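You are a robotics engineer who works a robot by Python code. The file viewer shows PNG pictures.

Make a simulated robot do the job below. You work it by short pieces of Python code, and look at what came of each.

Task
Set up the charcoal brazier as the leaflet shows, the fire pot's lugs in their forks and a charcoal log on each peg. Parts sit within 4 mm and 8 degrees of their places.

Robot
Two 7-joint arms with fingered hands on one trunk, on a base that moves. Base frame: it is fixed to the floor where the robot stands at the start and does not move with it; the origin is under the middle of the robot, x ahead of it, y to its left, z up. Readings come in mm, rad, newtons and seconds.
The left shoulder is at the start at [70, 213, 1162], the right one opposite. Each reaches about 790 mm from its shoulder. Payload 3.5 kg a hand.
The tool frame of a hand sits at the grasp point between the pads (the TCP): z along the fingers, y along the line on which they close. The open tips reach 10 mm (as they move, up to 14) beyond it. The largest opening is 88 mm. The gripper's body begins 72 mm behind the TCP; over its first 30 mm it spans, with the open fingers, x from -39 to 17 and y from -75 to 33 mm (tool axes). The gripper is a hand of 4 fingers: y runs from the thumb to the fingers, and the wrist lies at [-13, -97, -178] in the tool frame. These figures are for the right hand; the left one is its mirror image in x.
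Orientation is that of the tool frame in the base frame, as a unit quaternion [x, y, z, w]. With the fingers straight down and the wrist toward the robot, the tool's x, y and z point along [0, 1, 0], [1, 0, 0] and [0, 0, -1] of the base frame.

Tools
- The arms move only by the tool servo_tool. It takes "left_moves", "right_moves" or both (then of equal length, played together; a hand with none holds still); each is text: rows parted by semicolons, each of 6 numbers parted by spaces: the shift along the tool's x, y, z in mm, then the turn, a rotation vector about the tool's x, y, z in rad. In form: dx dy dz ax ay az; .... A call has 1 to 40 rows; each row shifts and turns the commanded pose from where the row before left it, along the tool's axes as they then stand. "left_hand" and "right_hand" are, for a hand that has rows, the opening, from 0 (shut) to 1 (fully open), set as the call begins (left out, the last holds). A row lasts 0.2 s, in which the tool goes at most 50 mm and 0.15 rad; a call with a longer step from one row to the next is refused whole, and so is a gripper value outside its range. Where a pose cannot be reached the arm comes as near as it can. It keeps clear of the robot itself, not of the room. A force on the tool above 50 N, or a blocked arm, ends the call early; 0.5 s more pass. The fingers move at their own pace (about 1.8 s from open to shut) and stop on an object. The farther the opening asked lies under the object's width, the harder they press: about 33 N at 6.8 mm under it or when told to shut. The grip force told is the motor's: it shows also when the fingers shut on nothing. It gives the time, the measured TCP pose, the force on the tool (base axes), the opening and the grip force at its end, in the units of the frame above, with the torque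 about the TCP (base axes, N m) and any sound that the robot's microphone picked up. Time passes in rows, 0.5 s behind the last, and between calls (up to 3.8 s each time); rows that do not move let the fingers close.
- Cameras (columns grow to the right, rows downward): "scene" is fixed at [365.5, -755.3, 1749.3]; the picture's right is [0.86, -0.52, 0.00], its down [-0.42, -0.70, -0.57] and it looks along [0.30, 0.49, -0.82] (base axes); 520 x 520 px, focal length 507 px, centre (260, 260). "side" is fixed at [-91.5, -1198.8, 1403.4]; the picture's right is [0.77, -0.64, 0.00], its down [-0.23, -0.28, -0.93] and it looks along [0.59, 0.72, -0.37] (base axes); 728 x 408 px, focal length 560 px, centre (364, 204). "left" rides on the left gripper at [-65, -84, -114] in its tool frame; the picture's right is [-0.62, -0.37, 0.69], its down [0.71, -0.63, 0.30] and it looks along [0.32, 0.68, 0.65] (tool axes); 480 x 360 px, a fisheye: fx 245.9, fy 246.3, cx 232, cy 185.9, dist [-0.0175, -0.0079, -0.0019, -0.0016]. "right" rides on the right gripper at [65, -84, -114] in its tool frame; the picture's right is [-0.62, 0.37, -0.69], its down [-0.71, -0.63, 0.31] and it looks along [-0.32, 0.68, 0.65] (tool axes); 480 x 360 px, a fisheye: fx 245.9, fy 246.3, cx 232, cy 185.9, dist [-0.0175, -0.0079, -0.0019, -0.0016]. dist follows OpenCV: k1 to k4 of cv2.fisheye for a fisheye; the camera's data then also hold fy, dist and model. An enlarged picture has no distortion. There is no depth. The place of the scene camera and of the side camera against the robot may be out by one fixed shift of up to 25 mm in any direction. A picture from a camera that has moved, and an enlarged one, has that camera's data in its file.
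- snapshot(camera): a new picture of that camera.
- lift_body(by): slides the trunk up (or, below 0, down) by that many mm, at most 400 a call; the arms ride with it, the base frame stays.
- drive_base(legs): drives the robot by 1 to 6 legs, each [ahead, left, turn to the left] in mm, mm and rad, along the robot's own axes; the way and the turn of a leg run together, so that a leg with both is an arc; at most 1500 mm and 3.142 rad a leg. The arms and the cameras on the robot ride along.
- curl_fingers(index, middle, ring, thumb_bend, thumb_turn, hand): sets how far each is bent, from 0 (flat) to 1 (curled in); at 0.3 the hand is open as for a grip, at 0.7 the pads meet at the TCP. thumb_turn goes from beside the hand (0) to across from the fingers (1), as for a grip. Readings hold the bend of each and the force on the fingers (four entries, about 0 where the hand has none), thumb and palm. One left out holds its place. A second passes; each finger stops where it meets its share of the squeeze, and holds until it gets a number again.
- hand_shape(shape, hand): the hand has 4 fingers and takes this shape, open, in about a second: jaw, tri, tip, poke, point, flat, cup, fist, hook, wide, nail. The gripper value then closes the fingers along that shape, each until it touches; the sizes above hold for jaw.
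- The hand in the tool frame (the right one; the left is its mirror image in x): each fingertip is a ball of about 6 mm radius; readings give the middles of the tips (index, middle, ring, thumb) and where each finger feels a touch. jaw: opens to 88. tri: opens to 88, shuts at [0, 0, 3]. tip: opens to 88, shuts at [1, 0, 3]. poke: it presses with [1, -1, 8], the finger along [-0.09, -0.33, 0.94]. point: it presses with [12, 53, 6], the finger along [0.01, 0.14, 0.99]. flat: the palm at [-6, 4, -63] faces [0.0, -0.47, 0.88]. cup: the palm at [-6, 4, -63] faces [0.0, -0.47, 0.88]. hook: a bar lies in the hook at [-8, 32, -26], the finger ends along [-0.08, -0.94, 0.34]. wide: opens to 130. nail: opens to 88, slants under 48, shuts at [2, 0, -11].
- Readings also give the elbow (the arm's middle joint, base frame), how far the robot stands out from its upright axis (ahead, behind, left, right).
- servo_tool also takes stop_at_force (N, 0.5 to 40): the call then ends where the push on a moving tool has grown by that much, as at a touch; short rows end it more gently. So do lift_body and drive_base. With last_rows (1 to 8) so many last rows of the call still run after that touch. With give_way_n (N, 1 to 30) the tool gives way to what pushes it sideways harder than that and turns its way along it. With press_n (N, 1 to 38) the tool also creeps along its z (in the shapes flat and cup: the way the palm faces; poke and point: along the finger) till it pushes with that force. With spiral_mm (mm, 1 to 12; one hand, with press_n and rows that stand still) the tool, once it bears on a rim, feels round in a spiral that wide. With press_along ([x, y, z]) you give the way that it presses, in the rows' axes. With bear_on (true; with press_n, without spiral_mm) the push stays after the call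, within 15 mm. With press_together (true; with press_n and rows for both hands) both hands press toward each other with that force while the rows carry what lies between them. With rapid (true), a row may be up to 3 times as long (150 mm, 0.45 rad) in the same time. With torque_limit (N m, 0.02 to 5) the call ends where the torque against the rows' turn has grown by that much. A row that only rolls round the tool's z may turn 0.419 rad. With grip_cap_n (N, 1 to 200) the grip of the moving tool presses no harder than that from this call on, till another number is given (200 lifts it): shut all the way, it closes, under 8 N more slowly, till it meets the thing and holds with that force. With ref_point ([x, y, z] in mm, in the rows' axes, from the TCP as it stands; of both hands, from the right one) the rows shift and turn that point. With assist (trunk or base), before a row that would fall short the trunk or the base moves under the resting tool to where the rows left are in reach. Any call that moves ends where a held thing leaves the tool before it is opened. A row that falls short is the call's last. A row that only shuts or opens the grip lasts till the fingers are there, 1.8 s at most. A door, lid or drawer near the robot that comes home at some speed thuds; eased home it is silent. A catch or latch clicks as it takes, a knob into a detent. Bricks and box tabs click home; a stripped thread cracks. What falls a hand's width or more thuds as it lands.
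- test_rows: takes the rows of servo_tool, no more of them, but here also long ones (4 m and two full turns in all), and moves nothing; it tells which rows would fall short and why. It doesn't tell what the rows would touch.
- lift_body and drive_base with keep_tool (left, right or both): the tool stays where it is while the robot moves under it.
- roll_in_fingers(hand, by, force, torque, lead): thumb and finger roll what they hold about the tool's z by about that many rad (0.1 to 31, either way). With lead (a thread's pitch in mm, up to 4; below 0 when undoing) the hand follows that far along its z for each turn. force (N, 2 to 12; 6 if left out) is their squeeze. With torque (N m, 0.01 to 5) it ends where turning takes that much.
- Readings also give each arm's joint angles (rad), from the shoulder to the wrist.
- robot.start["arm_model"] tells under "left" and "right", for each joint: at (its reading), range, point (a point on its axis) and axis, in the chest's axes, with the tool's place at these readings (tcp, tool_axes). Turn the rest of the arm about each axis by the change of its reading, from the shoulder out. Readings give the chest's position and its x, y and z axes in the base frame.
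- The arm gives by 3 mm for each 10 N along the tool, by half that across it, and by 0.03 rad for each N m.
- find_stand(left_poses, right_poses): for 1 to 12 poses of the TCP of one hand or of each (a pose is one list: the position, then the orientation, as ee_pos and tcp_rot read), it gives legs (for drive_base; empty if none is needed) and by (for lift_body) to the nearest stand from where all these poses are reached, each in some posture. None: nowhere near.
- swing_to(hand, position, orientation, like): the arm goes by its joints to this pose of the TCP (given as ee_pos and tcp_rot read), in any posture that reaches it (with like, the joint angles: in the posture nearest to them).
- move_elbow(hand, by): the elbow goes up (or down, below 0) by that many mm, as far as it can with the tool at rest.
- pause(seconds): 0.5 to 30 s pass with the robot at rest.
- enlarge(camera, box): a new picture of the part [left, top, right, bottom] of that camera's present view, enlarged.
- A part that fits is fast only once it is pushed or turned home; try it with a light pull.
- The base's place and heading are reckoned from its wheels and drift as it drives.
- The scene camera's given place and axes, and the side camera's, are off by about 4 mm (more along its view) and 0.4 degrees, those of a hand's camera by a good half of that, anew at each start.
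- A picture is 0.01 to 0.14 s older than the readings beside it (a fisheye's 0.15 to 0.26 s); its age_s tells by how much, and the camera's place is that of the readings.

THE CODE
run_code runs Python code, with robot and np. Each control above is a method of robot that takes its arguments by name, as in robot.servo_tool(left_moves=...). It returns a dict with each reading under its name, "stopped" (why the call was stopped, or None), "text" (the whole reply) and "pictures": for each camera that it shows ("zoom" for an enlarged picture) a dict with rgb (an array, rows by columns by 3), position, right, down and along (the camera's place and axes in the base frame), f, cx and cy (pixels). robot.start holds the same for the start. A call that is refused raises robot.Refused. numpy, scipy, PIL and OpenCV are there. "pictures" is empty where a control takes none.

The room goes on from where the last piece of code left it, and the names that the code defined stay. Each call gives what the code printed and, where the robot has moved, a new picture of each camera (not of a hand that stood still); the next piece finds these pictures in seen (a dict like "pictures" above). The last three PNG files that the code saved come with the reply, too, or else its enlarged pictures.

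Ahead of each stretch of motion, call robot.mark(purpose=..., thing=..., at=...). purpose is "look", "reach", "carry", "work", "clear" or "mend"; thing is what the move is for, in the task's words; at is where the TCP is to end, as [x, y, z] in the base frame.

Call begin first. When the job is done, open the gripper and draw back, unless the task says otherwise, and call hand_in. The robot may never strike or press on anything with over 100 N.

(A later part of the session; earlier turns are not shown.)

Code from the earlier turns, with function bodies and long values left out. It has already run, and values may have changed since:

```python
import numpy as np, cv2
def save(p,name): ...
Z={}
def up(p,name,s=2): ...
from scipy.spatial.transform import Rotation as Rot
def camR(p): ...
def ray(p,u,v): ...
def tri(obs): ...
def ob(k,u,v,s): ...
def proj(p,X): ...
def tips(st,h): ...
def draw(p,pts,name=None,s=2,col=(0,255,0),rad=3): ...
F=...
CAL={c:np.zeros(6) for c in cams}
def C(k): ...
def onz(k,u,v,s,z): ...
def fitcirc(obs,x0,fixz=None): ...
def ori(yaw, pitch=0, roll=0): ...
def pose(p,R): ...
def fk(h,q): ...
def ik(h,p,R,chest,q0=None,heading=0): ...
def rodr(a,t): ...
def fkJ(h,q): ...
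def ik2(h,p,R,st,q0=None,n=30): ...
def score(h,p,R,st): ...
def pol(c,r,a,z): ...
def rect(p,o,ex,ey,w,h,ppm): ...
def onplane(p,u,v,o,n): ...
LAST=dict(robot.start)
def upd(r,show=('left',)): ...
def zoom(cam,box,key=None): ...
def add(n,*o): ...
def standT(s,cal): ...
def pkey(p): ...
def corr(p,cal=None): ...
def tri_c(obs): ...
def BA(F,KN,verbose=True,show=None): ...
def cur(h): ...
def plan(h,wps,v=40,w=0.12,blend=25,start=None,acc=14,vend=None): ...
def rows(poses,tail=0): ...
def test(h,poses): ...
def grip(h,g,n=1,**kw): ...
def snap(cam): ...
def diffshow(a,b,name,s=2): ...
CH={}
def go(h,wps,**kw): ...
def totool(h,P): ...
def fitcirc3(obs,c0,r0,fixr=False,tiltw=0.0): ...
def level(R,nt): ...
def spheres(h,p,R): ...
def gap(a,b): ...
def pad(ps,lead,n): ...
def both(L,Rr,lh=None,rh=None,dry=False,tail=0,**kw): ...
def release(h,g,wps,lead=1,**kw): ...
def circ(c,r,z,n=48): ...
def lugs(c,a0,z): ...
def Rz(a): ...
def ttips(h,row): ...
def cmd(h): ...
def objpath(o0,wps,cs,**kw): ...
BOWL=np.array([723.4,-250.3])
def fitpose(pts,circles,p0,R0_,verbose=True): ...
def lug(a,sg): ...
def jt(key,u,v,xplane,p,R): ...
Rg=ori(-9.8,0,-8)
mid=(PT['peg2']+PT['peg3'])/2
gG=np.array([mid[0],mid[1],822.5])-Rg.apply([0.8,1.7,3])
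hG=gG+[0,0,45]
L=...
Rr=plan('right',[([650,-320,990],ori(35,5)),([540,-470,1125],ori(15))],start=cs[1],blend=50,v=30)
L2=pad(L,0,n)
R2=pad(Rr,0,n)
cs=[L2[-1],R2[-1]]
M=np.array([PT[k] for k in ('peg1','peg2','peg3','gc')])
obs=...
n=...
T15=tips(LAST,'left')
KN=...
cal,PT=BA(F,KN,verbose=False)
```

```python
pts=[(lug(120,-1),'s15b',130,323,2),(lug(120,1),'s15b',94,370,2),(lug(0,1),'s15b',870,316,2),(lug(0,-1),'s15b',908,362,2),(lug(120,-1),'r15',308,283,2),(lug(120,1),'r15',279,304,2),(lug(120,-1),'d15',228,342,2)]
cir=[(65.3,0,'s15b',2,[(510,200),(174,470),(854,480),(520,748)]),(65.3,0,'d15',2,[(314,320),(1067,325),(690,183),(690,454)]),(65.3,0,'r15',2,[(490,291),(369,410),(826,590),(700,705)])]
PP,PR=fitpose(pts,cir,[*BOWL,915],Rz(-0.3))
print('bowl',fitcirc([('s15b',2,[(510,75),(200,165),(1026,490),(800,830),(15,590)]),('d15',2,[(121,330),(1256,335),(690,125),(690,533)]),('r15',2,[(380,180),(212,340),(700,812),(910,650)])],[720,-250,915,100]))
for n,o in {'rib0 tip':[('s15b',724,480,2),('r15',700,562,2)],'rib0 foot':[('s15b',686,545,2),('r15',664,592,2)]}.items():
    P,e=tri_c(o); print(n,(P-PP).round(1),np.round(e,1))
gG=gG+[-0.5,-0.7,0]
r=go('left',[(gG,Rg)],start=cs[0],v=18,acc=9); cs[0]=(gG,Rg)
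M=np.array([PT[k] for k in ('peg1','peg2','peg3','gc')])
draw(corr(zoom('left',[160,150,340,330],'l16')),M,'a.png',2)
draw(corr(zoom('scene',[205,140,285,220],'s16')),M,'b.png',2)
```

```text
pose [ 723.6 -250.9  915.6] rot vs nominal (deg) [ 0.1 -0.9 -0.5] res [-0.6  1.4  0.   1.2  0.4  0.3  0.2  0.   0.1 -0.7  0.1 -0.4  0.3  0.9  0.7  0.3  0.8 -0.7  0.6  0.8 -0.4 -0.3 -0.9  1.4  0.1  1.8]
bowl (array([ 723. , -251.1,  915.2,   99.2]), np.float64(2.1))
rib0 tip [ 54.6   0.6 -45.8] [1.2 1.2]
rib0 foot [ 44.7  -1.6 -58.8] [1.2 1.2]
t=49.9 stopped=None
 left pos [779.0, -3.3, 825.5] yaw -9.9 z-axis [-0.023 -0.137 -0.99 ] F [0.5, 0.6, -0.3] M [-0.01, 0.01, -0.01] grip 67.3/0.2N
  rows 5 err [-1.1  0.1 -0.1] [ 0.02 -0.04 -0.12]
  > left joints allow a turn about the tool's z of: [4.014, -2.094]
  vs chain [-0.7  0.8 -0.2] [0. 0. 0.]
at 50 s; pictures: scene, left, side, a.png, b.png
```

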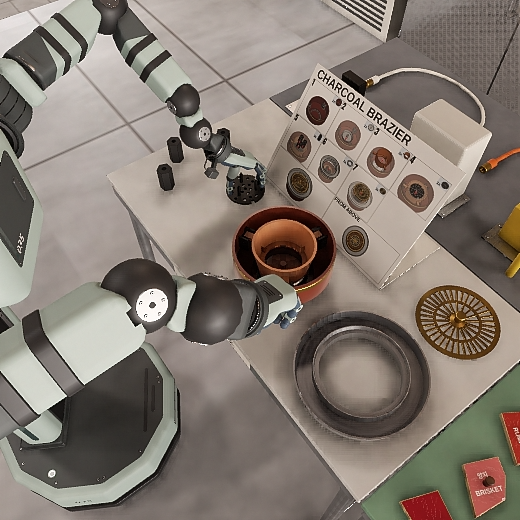

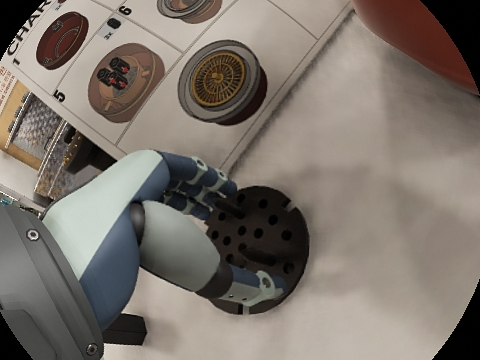

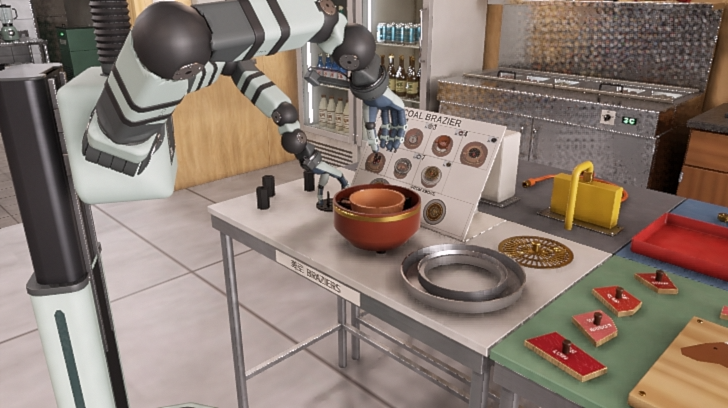

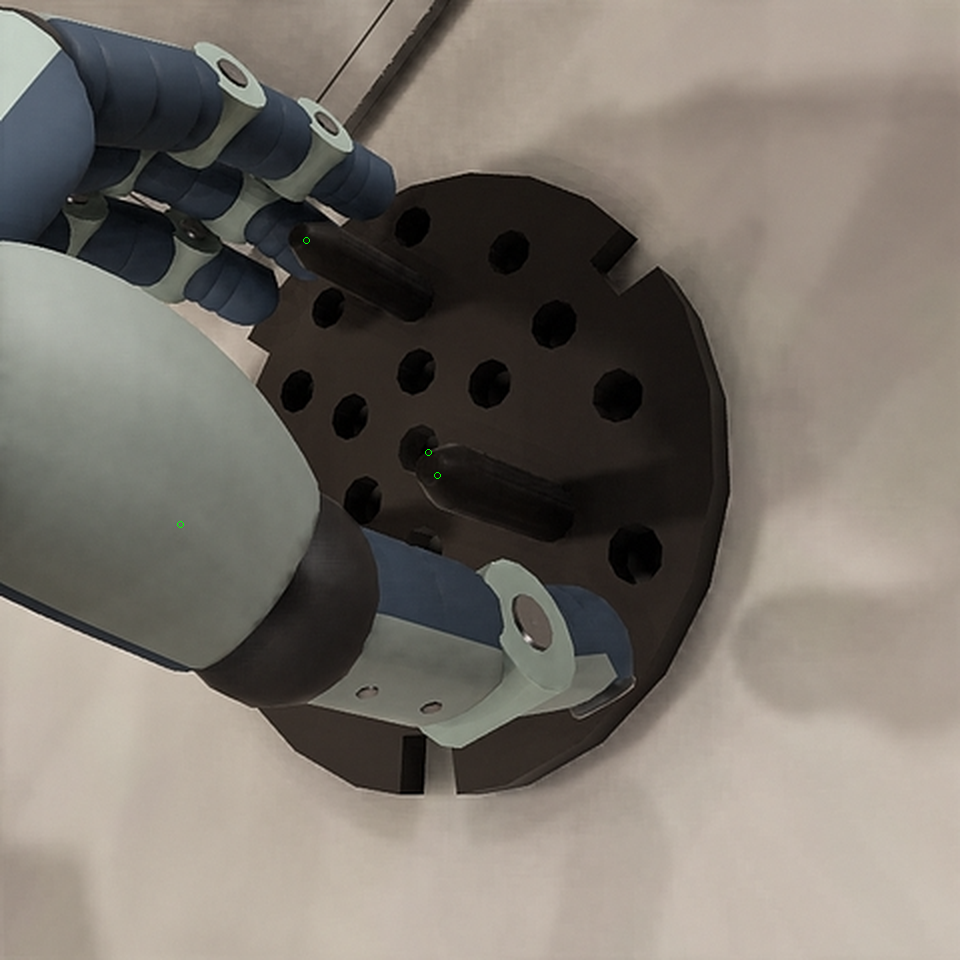

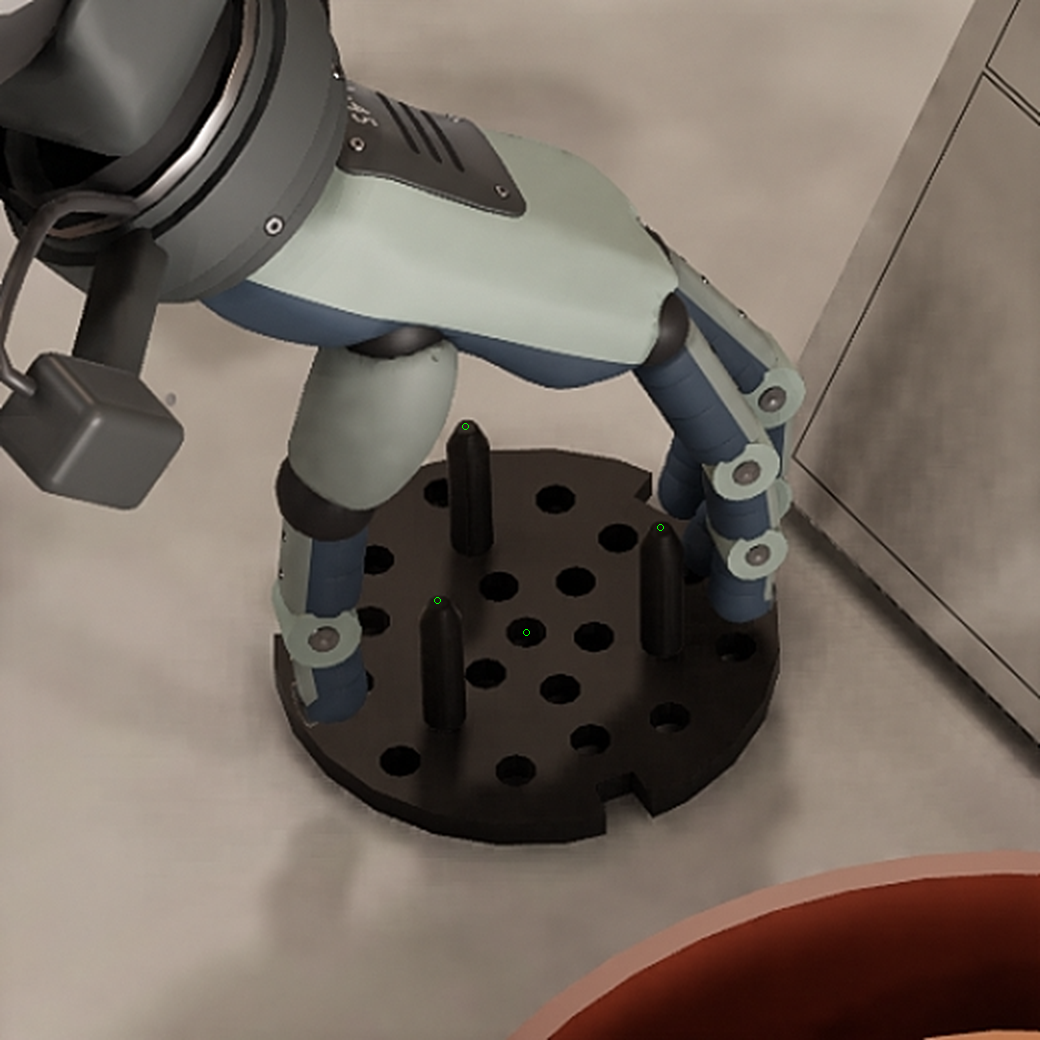

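```python
g0=onz('s_grate',527,425,2,805.9); GA=23.1
def gm(u,v,z=805.9): return Rz(-GA).apply(onz('s_grate',u,v,2,z)-g0)
GM={'c':gm(527,425),'h1':gm(560,273),'h2':gm(352,342),'h3':gm(329,482),'h4':gm(383,572),'h5':gm(515,583),'h6':gm(690,523),'h7':gm(765,441),'h8':gm(714,353),
    'n1':gm(632,317),'n2':gm(348,412),'n3':gm(600,548),'i1':gm(584,367),'i2':gm(496,372),'i3':gm(481,472),'i4':gm(566,490),'i5':gm(604,430)}
for i,a in ((1,60),(2,180),(3,300)): GM['p%d'%i]=np.array(Rz(a).apply([26,0,30.5]))
for i,a in ((1,0),(2,120),(3,240)):
    for s_,nm in ((1,'+'),(-1,'-')): GM['N%d'%i+nm]=np.array(Rz(a).apply([48,4.9*s_,0]))
print({k:(round(float(np.hypot(*v[:2])),1),round(float(np.degrees(np.arctan2(v[1],v[0]))))) for k,v in GM.items()})
def P_(key,d,s=2): return [(GM[n],key,u,v,s) for n,(u,v) in d.items()]
gp,gR=fitpose(P_('l16',{'c':(419,448),'h7':(412,226),'h6':(509,251),'h5':(618,395),'h4':(635,553),'n3':(554,324),'i4':(490,383),'i5':(416,371),'i1':(350,416),'n1':(297,390),'h8':(328,307),'p3':(298,237),'p2':(424,470)}),[],g0,Rz(GA))
for n in ('p1','p2','p3'): print(n,totool('left',gp+gR.apply(GM[n]*[1,1,16.5/30.5])).round(1))
print(LAST['left_fingertips'])
```

```text
{'c': (0.0, 0), 'h1': (35.0, 27), 'h2': (35.2, 93), 'h3': (35.0, 147), 'h4': (39.9, 180), 'h5': (34.9, -147), 'h6': (34.9, -93), 'h7': (39.9, -60), 'h8': (35.2, -27), 'n1': (30.0, 0), 'n2': (30.1, 120), 'n3': (30.0, -120), 'i1': (16.1, 0), 'i2': (13.1, 60), 'i3': (12.9, 180), 'i4': (16.0, -120), 'i5': (12.9, -60), 'p1': (26.0, 60), 'p2': (26.0, 180), 'p3': (26.0, -60), 'N1+': (48.2, 6), 'N1-': (48.2, -6), 'N2+': (48.2, 126), 'N2-': (48.2, 114), 'N3+': (48.2, -114), 'N3-': (48.2, -126)}
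pose [784.9  10.3 806.9] rot vs nominal (deg) [-0.8  0.2 -0.1] res [-0.1  0.2 -0.1  0.  -0.   0.  -0.2 -0.1 -0.1  0.2 -0.  -0.2 -0.1 -0.  -0.   0.1  0.1 -0.   0.2  0.2  0.1 -0.2 -0.1 -0.2  0.4  0. ]
p1 [40.5  2.2 -3.2]
p2 [  0.7 -18.4   1.8]
p3 [ 3.  26.6  1.6]
[[-4.5, 38.2, 3.2], [9.1, 38.6, 3.0], [22.6, 40.1, -0.1], [-0.1, -40.4, 2.2]]
at 50 s; pictures: none, as the robot has not moved
```

```python
g2=gG+Rg.apply([0.5,2.3,0])
r=upd(robot.servo_tool(left_moves=rows([cs[0],(g2,Rg)],tail=1),left_hand=0.0,grip_cap_n=12)); cs[0]=(g2,Rg); CH.clear()
print(r['left_fingertips'],r['left_finger forces'],r['left_bend'])
up(zoom('left',[160,150,340,330],'l17'),'a.png',2)
up(zoom('scene',[205,140,285,220],'s17'),'b.png',2)
```

```text
t=50.7 stopped=None
 left pos [782.1, -3.7, 824.1] yaw -9.9 z-axis [-0.023 -0.137 -0.99 ] F [0.7, -0.4, -0.2] M [0.0, 0.0, 0.01] grip 51.0/0.1N
[[-4.4, 30.5, 2.5], [8.4, 29.7, 3.2], [23.1, 30.6, 0.5], [-0.1, -32.4, 2.9]] [0.4, 0.1, 0.1, 0.0, 0.1, 0.1] [0.48, 0.48, 0.48, 0.45, 0.99]
at 51 s; pictures: scene, left, side, a.png, b.png
```

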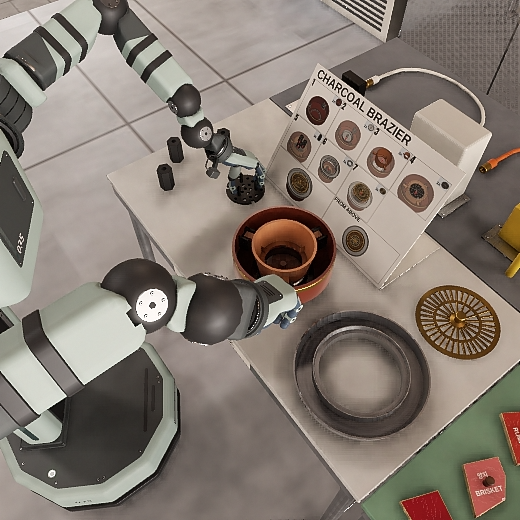

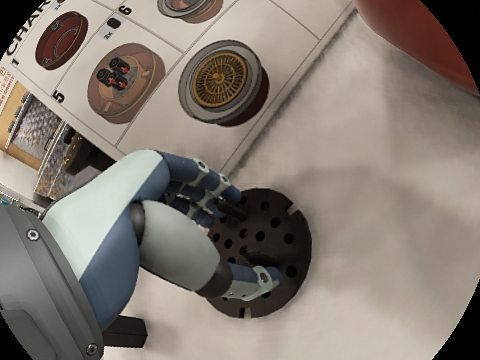

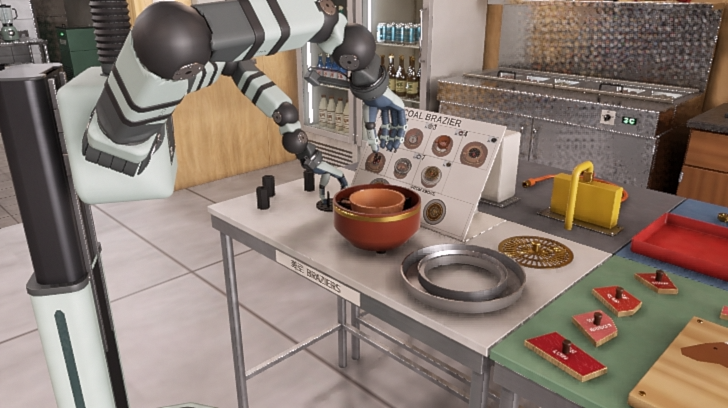

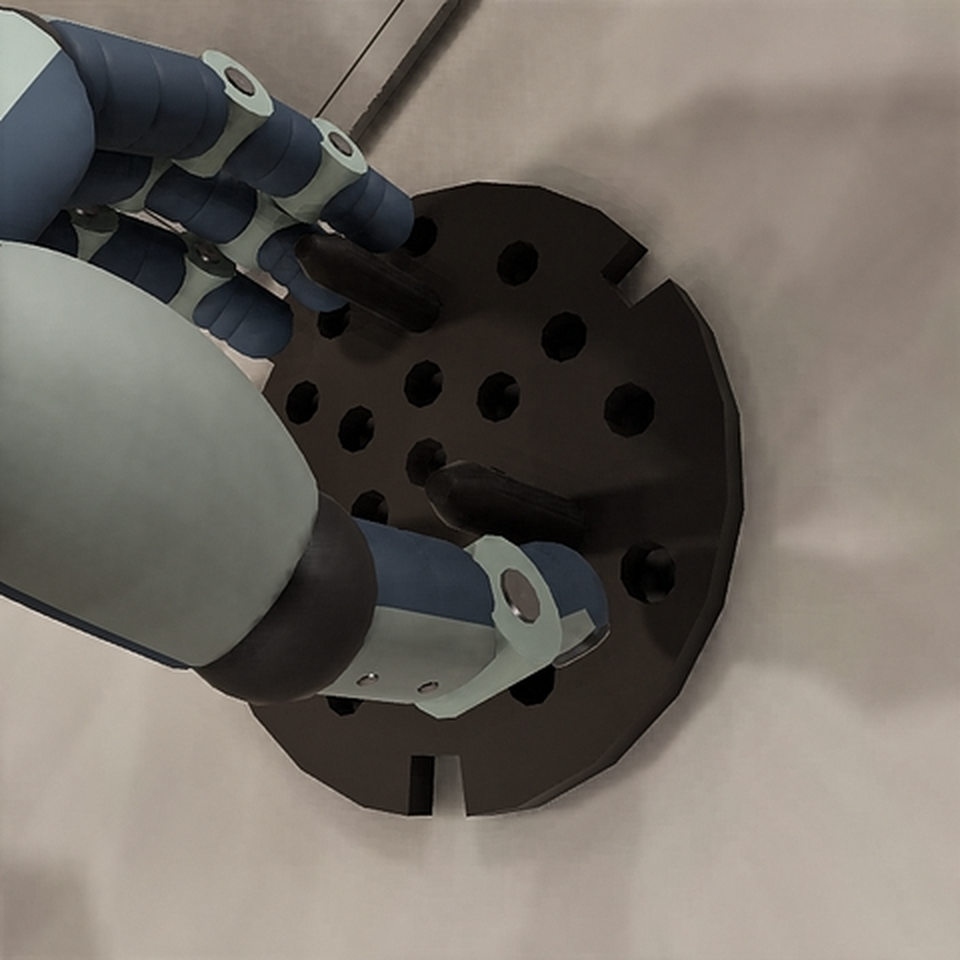

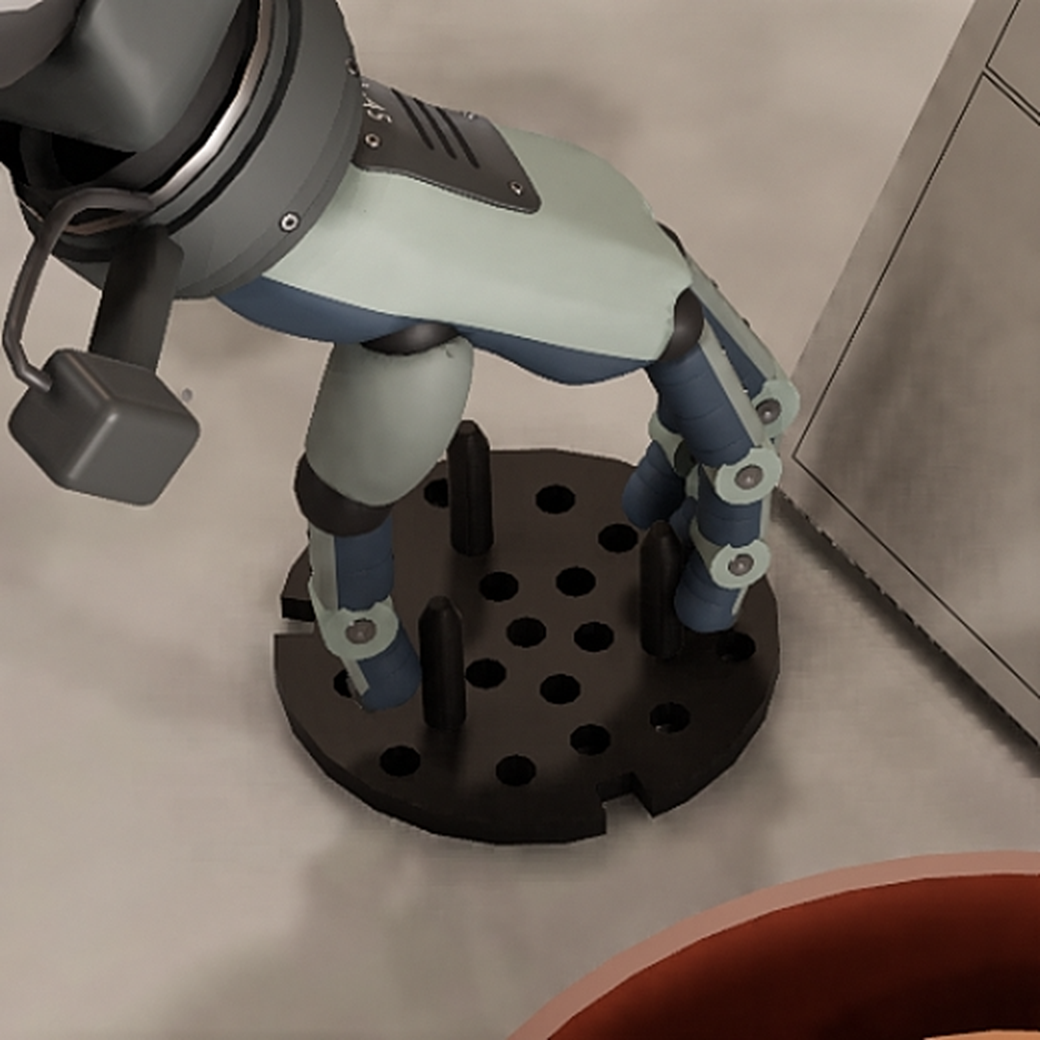

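```python
r=grip('left',0.0,n=3,grip_cap_n=12)
up(zoom('left',[160,150,340,330],'l18'),'a.png',2)
up(zoom('scene',[205,140,285,220],'s18'),'b.png',2)
```

```text
t=51.9 stopped=None
 left pos [781.8, -3.5, 824.5] yaw -9.9 z-axis [-0.024 -0.135 -0.991] F [-0.6, 1.0, -0.3] M [-0.02, 0.02, 0.01] grip 28.5/6.9N
  tips [[-5.1, 16.4, 1.4], [8.8, 19.3, 3.2], [23.1, 19.1, 0.3], [-1.2, -13.7, 0.6]] [0.1, 0.0, 0.0, 0.1, 0.5, 0.1] [0.62, 0.58, 0.59, 0.59, 1.0]
  > left joints allow a turn about the tool's z of: [4.014, -2.094]
at 53 s; pictures: scene, left, side, a.png, b.png
```

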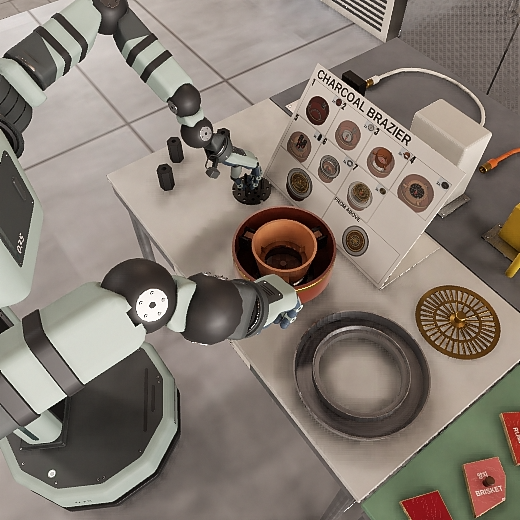

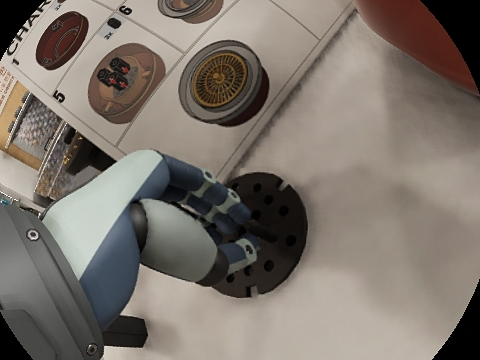

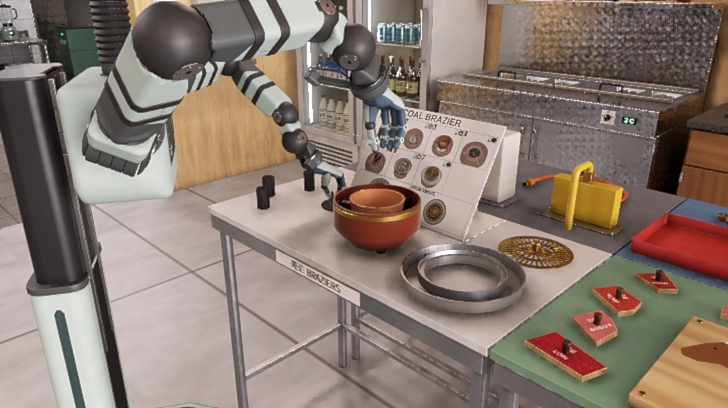

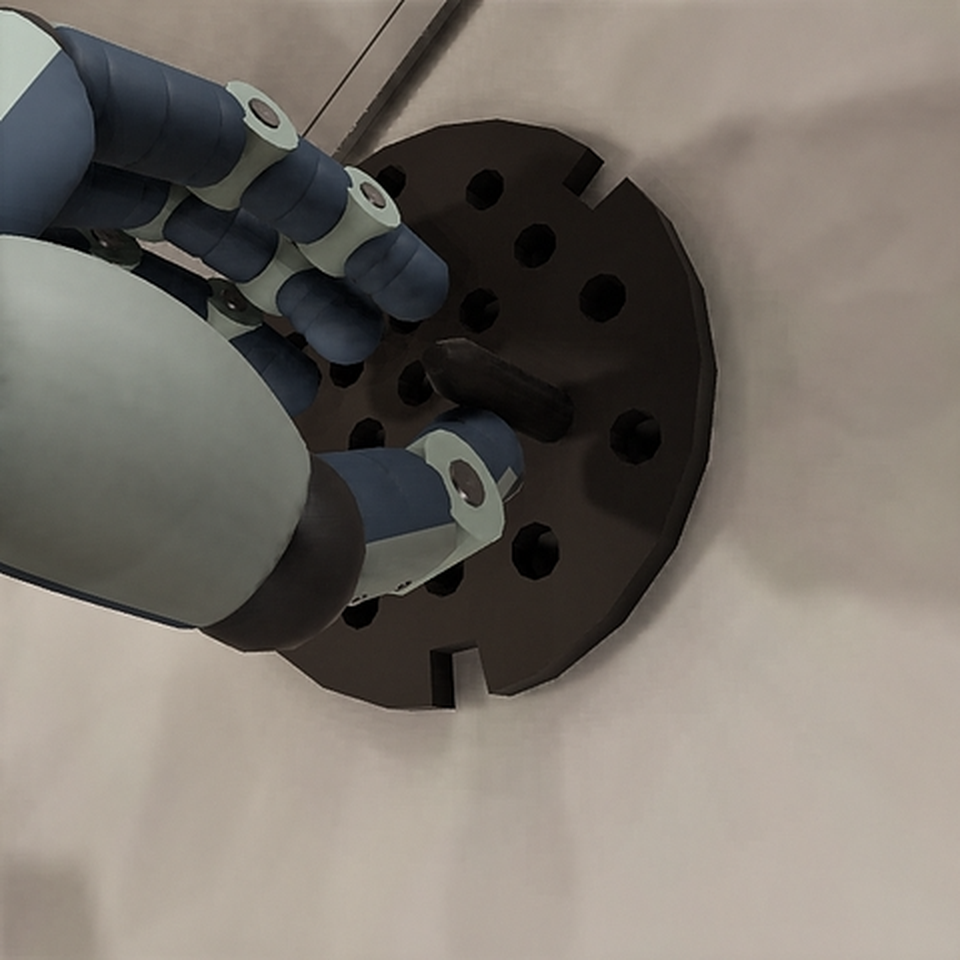

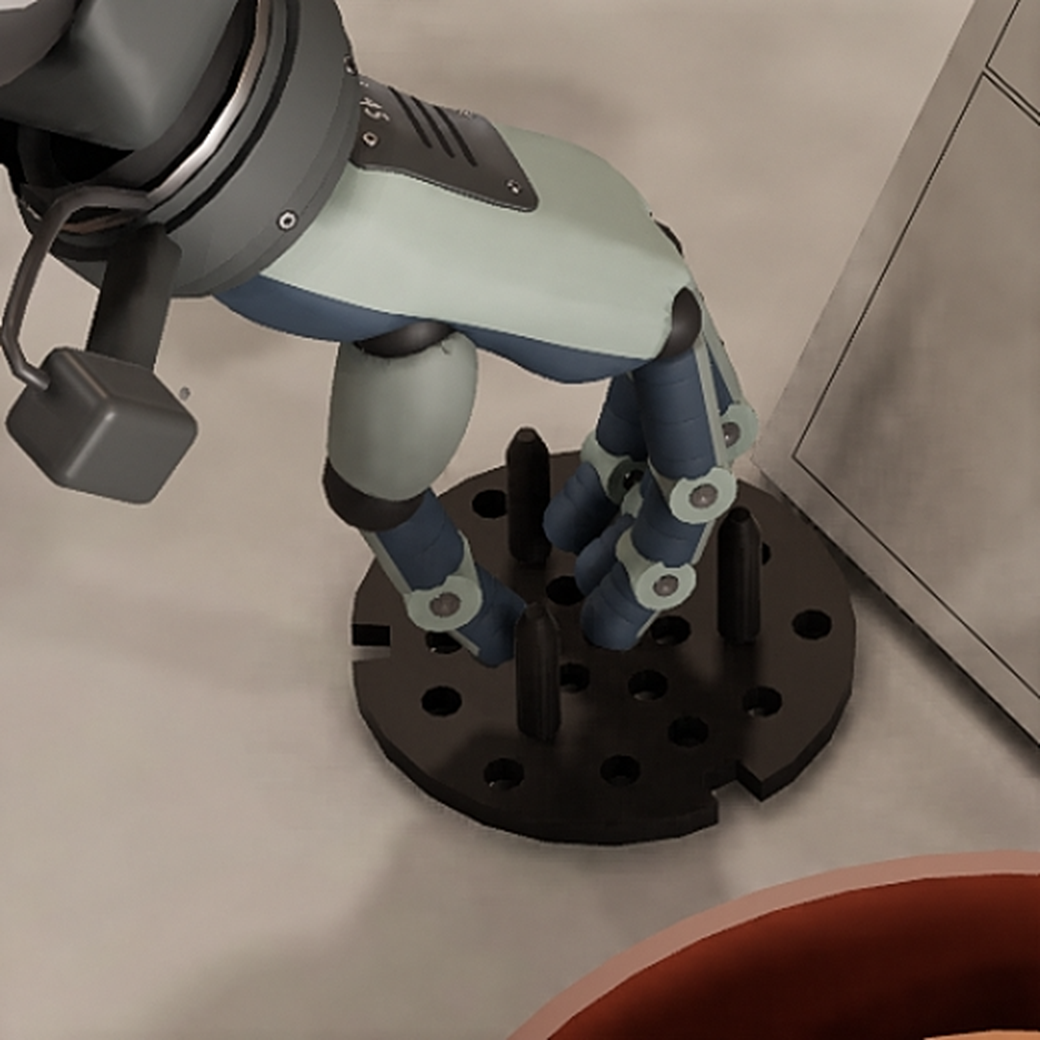

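```python
rr=robot.snapshot(camera='scene'); print(rr['text'][:1500])
print({k:v for k,v in rr.items() if k.startswith('left')})
up(zoom('left',[160,150,340,330],'l19'),'a.png',2)
up(zoom('scene',[205,140,285,220],'s19'),'b.png',2)
up(zoom('side',[295,150,365,220],'d19'),'c.png',2)
pA,RA=np.array([782.1,-3.7,824.1]),Rot.from_rotvec(np.radians([0.02,-0.04,-0.12]))*Rg
print('tip30: midPIP',jt('s17',768,411,3,pA,RA),'idxPIP',jt('s17',748,477,-14,pA,RA),'idxDIP',jt('s17',740,565,-12.5,pA,RA),'thIP',jt('s17',360,630,-8,pA,RA),'midPIPback',jt('s17',800,405,3,pA,RA))
```

```text
taken
{}
tip30: midPIP [  3.   46.2 -30.1] idxPIP [-14.   35.5 -30.6] idxDIP [-12.5  33.4  -9.5] thIP [ -8.  -39.5 -16.3] midPIPback [  3.   52.6 -29.3]
at 53 s; pictures: a.png, b.png, c.png
```

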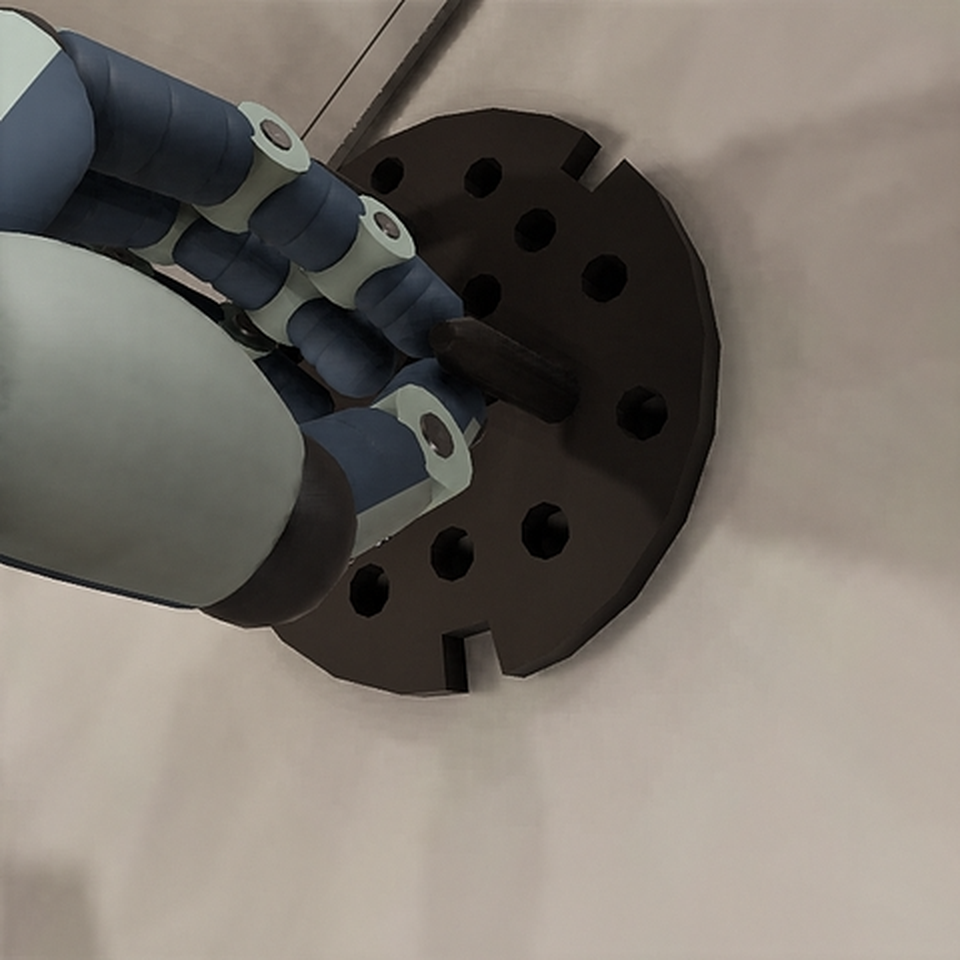

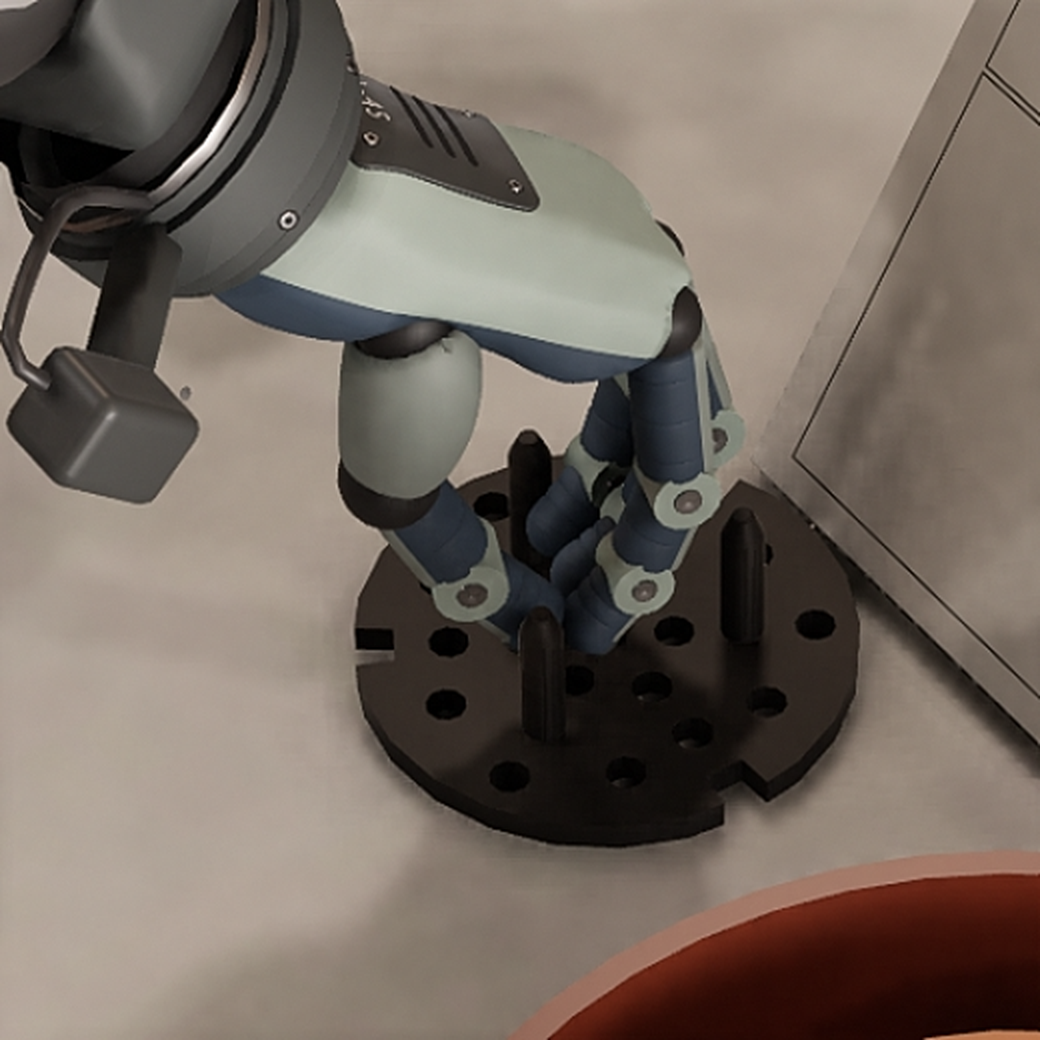

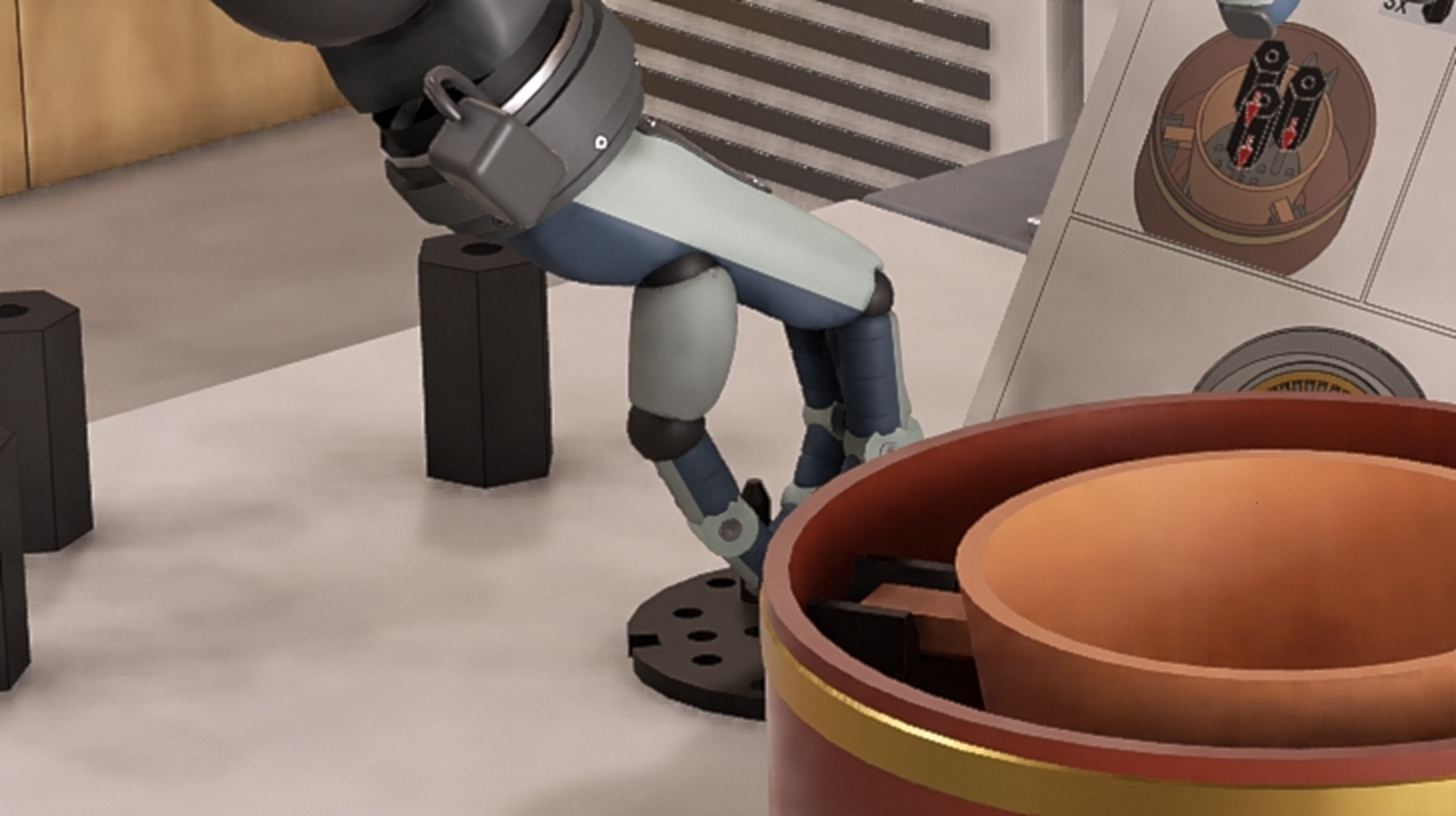

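```python
gp,gR=fitpose(P_('s19',{'h3':(445,704),'h4':(509,776),'h5':(625,772),'h6':(767,702),'h7':(815,624),'n2':(448,641),'n3':(692,733),'i4':(651,686),'p1':(528,437),'p2':(541,612),'p3':(743,514),'N2+':(356,665),'N2-':(356,628),'N3-':(724,803),'N3+':(769,780)})+
  P_('l19',{'h3':(544,530),'h4':(642,412),'h5':(604,278),'h6':(483,177),'h7':(387,175),'n2':(452,553),'h2':(369,590),'n3':(535,229)}),[],g0+[12,-8,0],Rz(GA+5))
for n in ('p1','p2','p3'): print(n,totool('left',gp+gR.apply(GM[n]*[1,1,16.5/30.5])).round(1))
gyaw=np.degrees(np.arctan2(*gR.apply([1,0,0])[1::-1])); print(gyaw)
robot.mark(purpose='mend',thing='grate',at=[float(gp[0]),float(gp[1]-13),816.0])
up1=(cs[0][0]+[0,0,30],Rg)
r=go('left',[up1],start=cs[0],v=20,acc=12); cs[0]=up1
up(zoom('scene',[205,140,285,220],'s20'),'b.png',2)
up(zoom('left',[190,140,360,310],'l20'),'a.png',2)
```

```text
pose [796.4   0.4 807.2] rot vs nominal (deg) [-0.3 -0.3  3.8] res [ 0.3 -0.4  0.3 -0.4  0.4 -0.5  0.1 -0.5  0.4 -0.5  0.4 -0.3  0.4 -0.5  0.6 -0.4  0.3 -0.2 -0.1  0.2  0.1 -0.1  0.1 -0.3 -0.2 -0.5  0.3 -0.2  0.  -0.   0.9
  0.9  0.8  0.6  0.9  0.2  0.8 -0.   0.5 -0.   0.6  0.8  0.6  0.8  0.8  0.2]
p1 [31.6  8.3 -3.5]
p2 [-10.7  -5.8   2.3]
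p3 [-1.7 38.3  0.8]
31.872183430183895
t=54.0 stopped=stopped in row 4 (left hand): the held thing left the tool; the commanded pose is now the measured one
 left pos [782.1, -2.8, 845.5] yaw -9.9 z-axis [-0.026 -0.136 -0.99 ] F [0.5, -0.1, 0.2] M [-0.01, 0.01, -0.03] grip 5.8/7.7N
  rows 4 err [ -0.3   0.5 -10. ] [ 0.04  0.12 -0.13]
  > left joints allow a turn about the tool's z of: [4.189, -2.094]
  > stopped in row 4 (left hand): the held thing left the tool; the commanded pose is now the measured one
  vs chain [ 0.3  0.8 -9. ] [-0.07  0.09 -0.01]
at 54 s; pictures: scene, left, side, b.png, a.png
```

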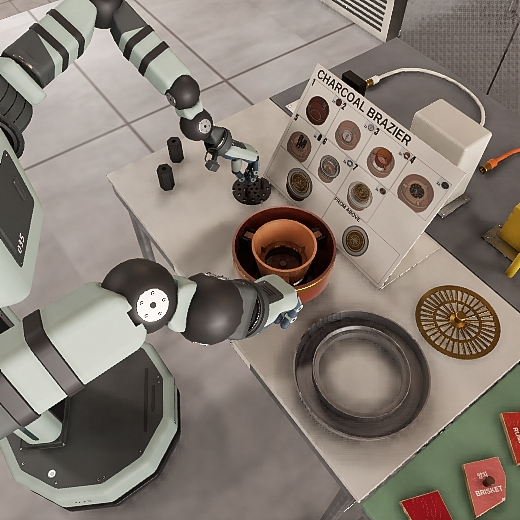

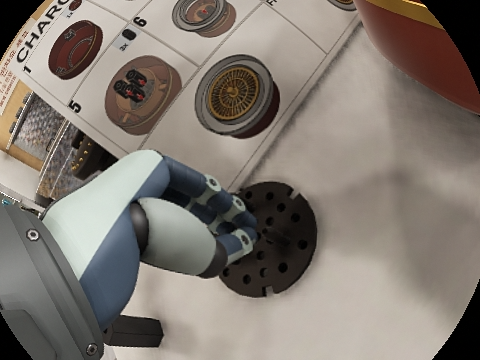

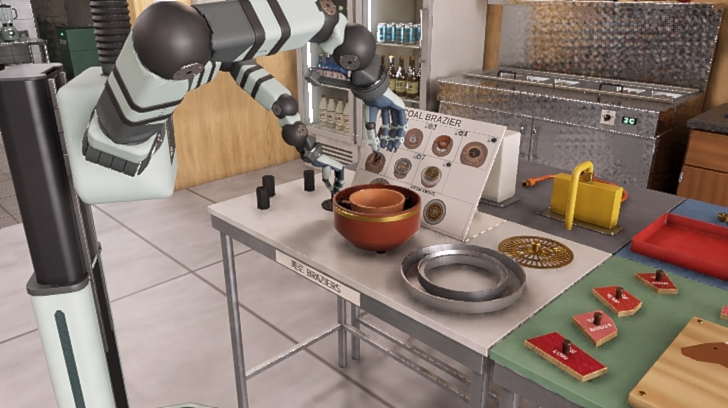

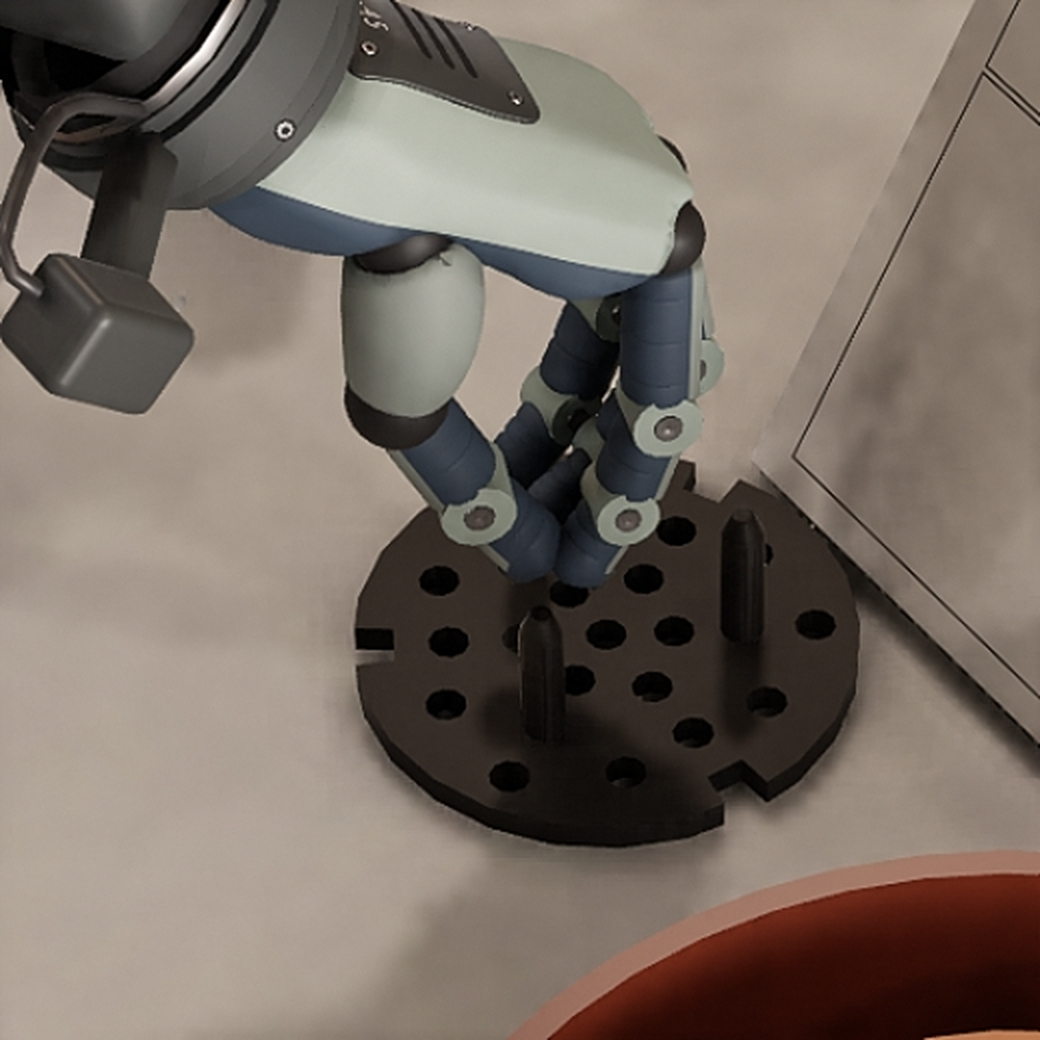

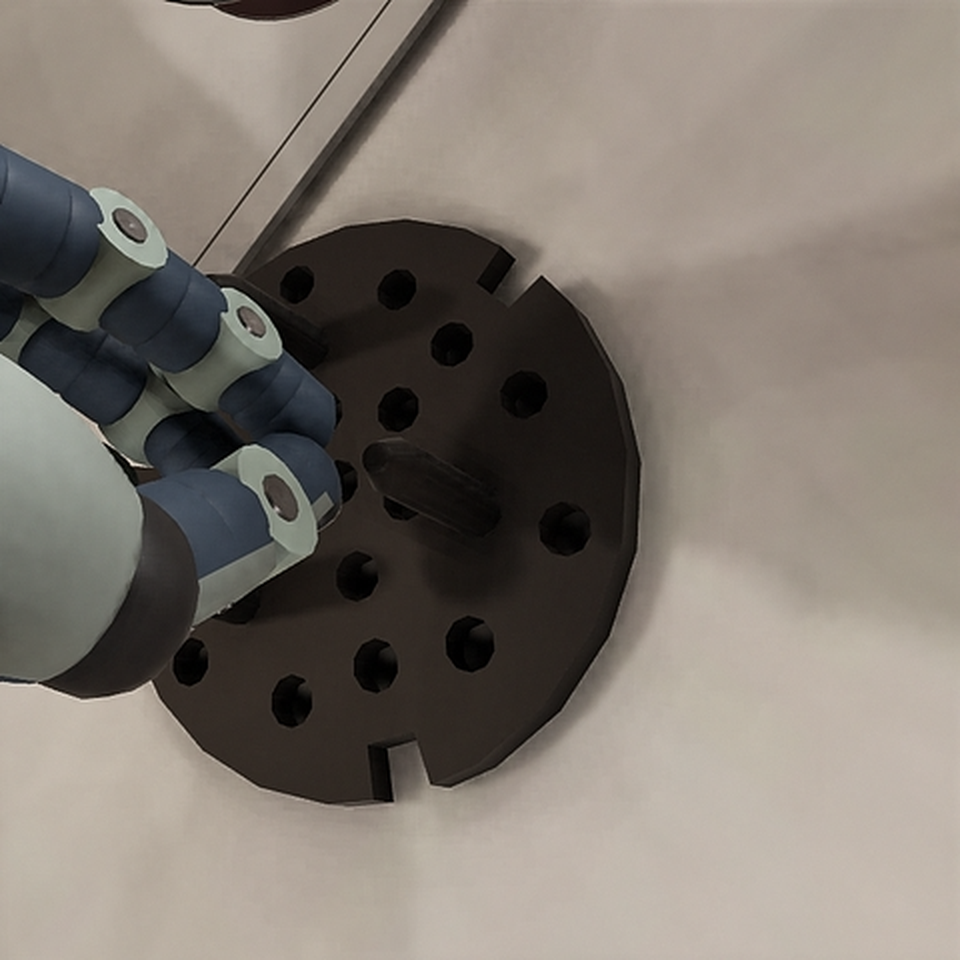

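```python
gp,gR=fitpose(P_('s20',{'c':(606,633),'h2':(438,581),'h3':(445,704),'h4':(509,776),'h5':(625,772),'h6':(767,702),'h7':(815,624),'n1':(676,530),'n2':(448,641),'n3':(692,733),'i4':(651,686),'p2':(541,612),'p3':(743,514)})+
  P_('l20',{'h3':(470,644),'h4':(565,528),'h5':(524,394),'h6':(397,289),'h7':(296,284),'n2':(376,665),'h2':(292,700),'n3':(452,344),'i4':(398,409),'p2':(375,460)}),[],gp,Rz(gyaw))
gyaw=np.degrees(np.arctan2(*gR.apply([1,0,0])[1::-1])); gp[2]=806.3
Rg=ori(gyaw-30-8.2,0,6)
chord=gp+Rz(gyaw).apply((GM['p2']+GM['p3'])/2*[1,1,0])
gG=chord+[0,0,7]-Rg.apply([4.25,-0.5,3]); print(gG)
c0=cmd('left')
wps=[(c0[0]+[0,0,12],None),(gG+[0,0,44],Rg)]
ps=plan('left',wps,start=c0,v=9,w=0.05,acc=6,blend=8); ps+=plan('left',[(gG+[0,0,9],Rg)],start=ps[-1],v=14,acc=7)[1:]
print(len(ps)-1,[round(p[0][2]) for p in ps])
r=upd(robot.servo_tool(left_moves=rows(ps),left_hand=0.72)); cs[0]=ps[-1]
print(cur('left')[0]-cs[0][0],r['left_fingertips'])
up(zoom('left',[160,150,340,330],'l21'),'a.png',2)
up(zoom('scene',[205,140,285,220],'s21'),'b.png',2)
```

```text
pose [796.3   0.4 807.1] rot vs nominal (deg) [-0.6  0.3  0.3] res [ 0.3 -0.1  0.3 -0.3  0.3 -0.5  0.4 -0.6  0.5 -0.6  0.1 -0.5  0.2 -0.4  0.3 -0.1  0.3 -0.2  0.5 -0.6  0.6 -0.4  0.1 -0.1  0.3 -0.2  0.5  1.   0.7  0.6  0.6
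  0.1  0.6  0.1  0.5  0.2  0.3  1.1  0.3  1.4  0.6  0.   0.5  0.2  0.3 -0. ]
[796.84560273 -17.17876713 815.83931972]
  meas-cmd left [-0.2  1.3 -0.5] [0.08 0.17 0.02] 1.6s
13 [846, 850, 857, 858, 859, 859, 860, 860, 860, 856, 845, 834, 828, 825]
t=57.0 stopped=None
 left pos [798.2, -15.6, 824.9] yaw -6.2 z-axis [ 0.013  0.105 -0.994] F [-0.2, -0.8, -0.2] M [-0.02, -0.01, 0.03] grip 65.4/0.1N
[1.35439727 1.57876713 0.06068028] [[-5.4, 36.9, 4.6], [8.9, 36.9, 3.7], [23.0, 37.7, 1.7], [0.0, -39.2, 2.9]]
at 57 s; pictures: scene, left, side, a.png, b.png
```

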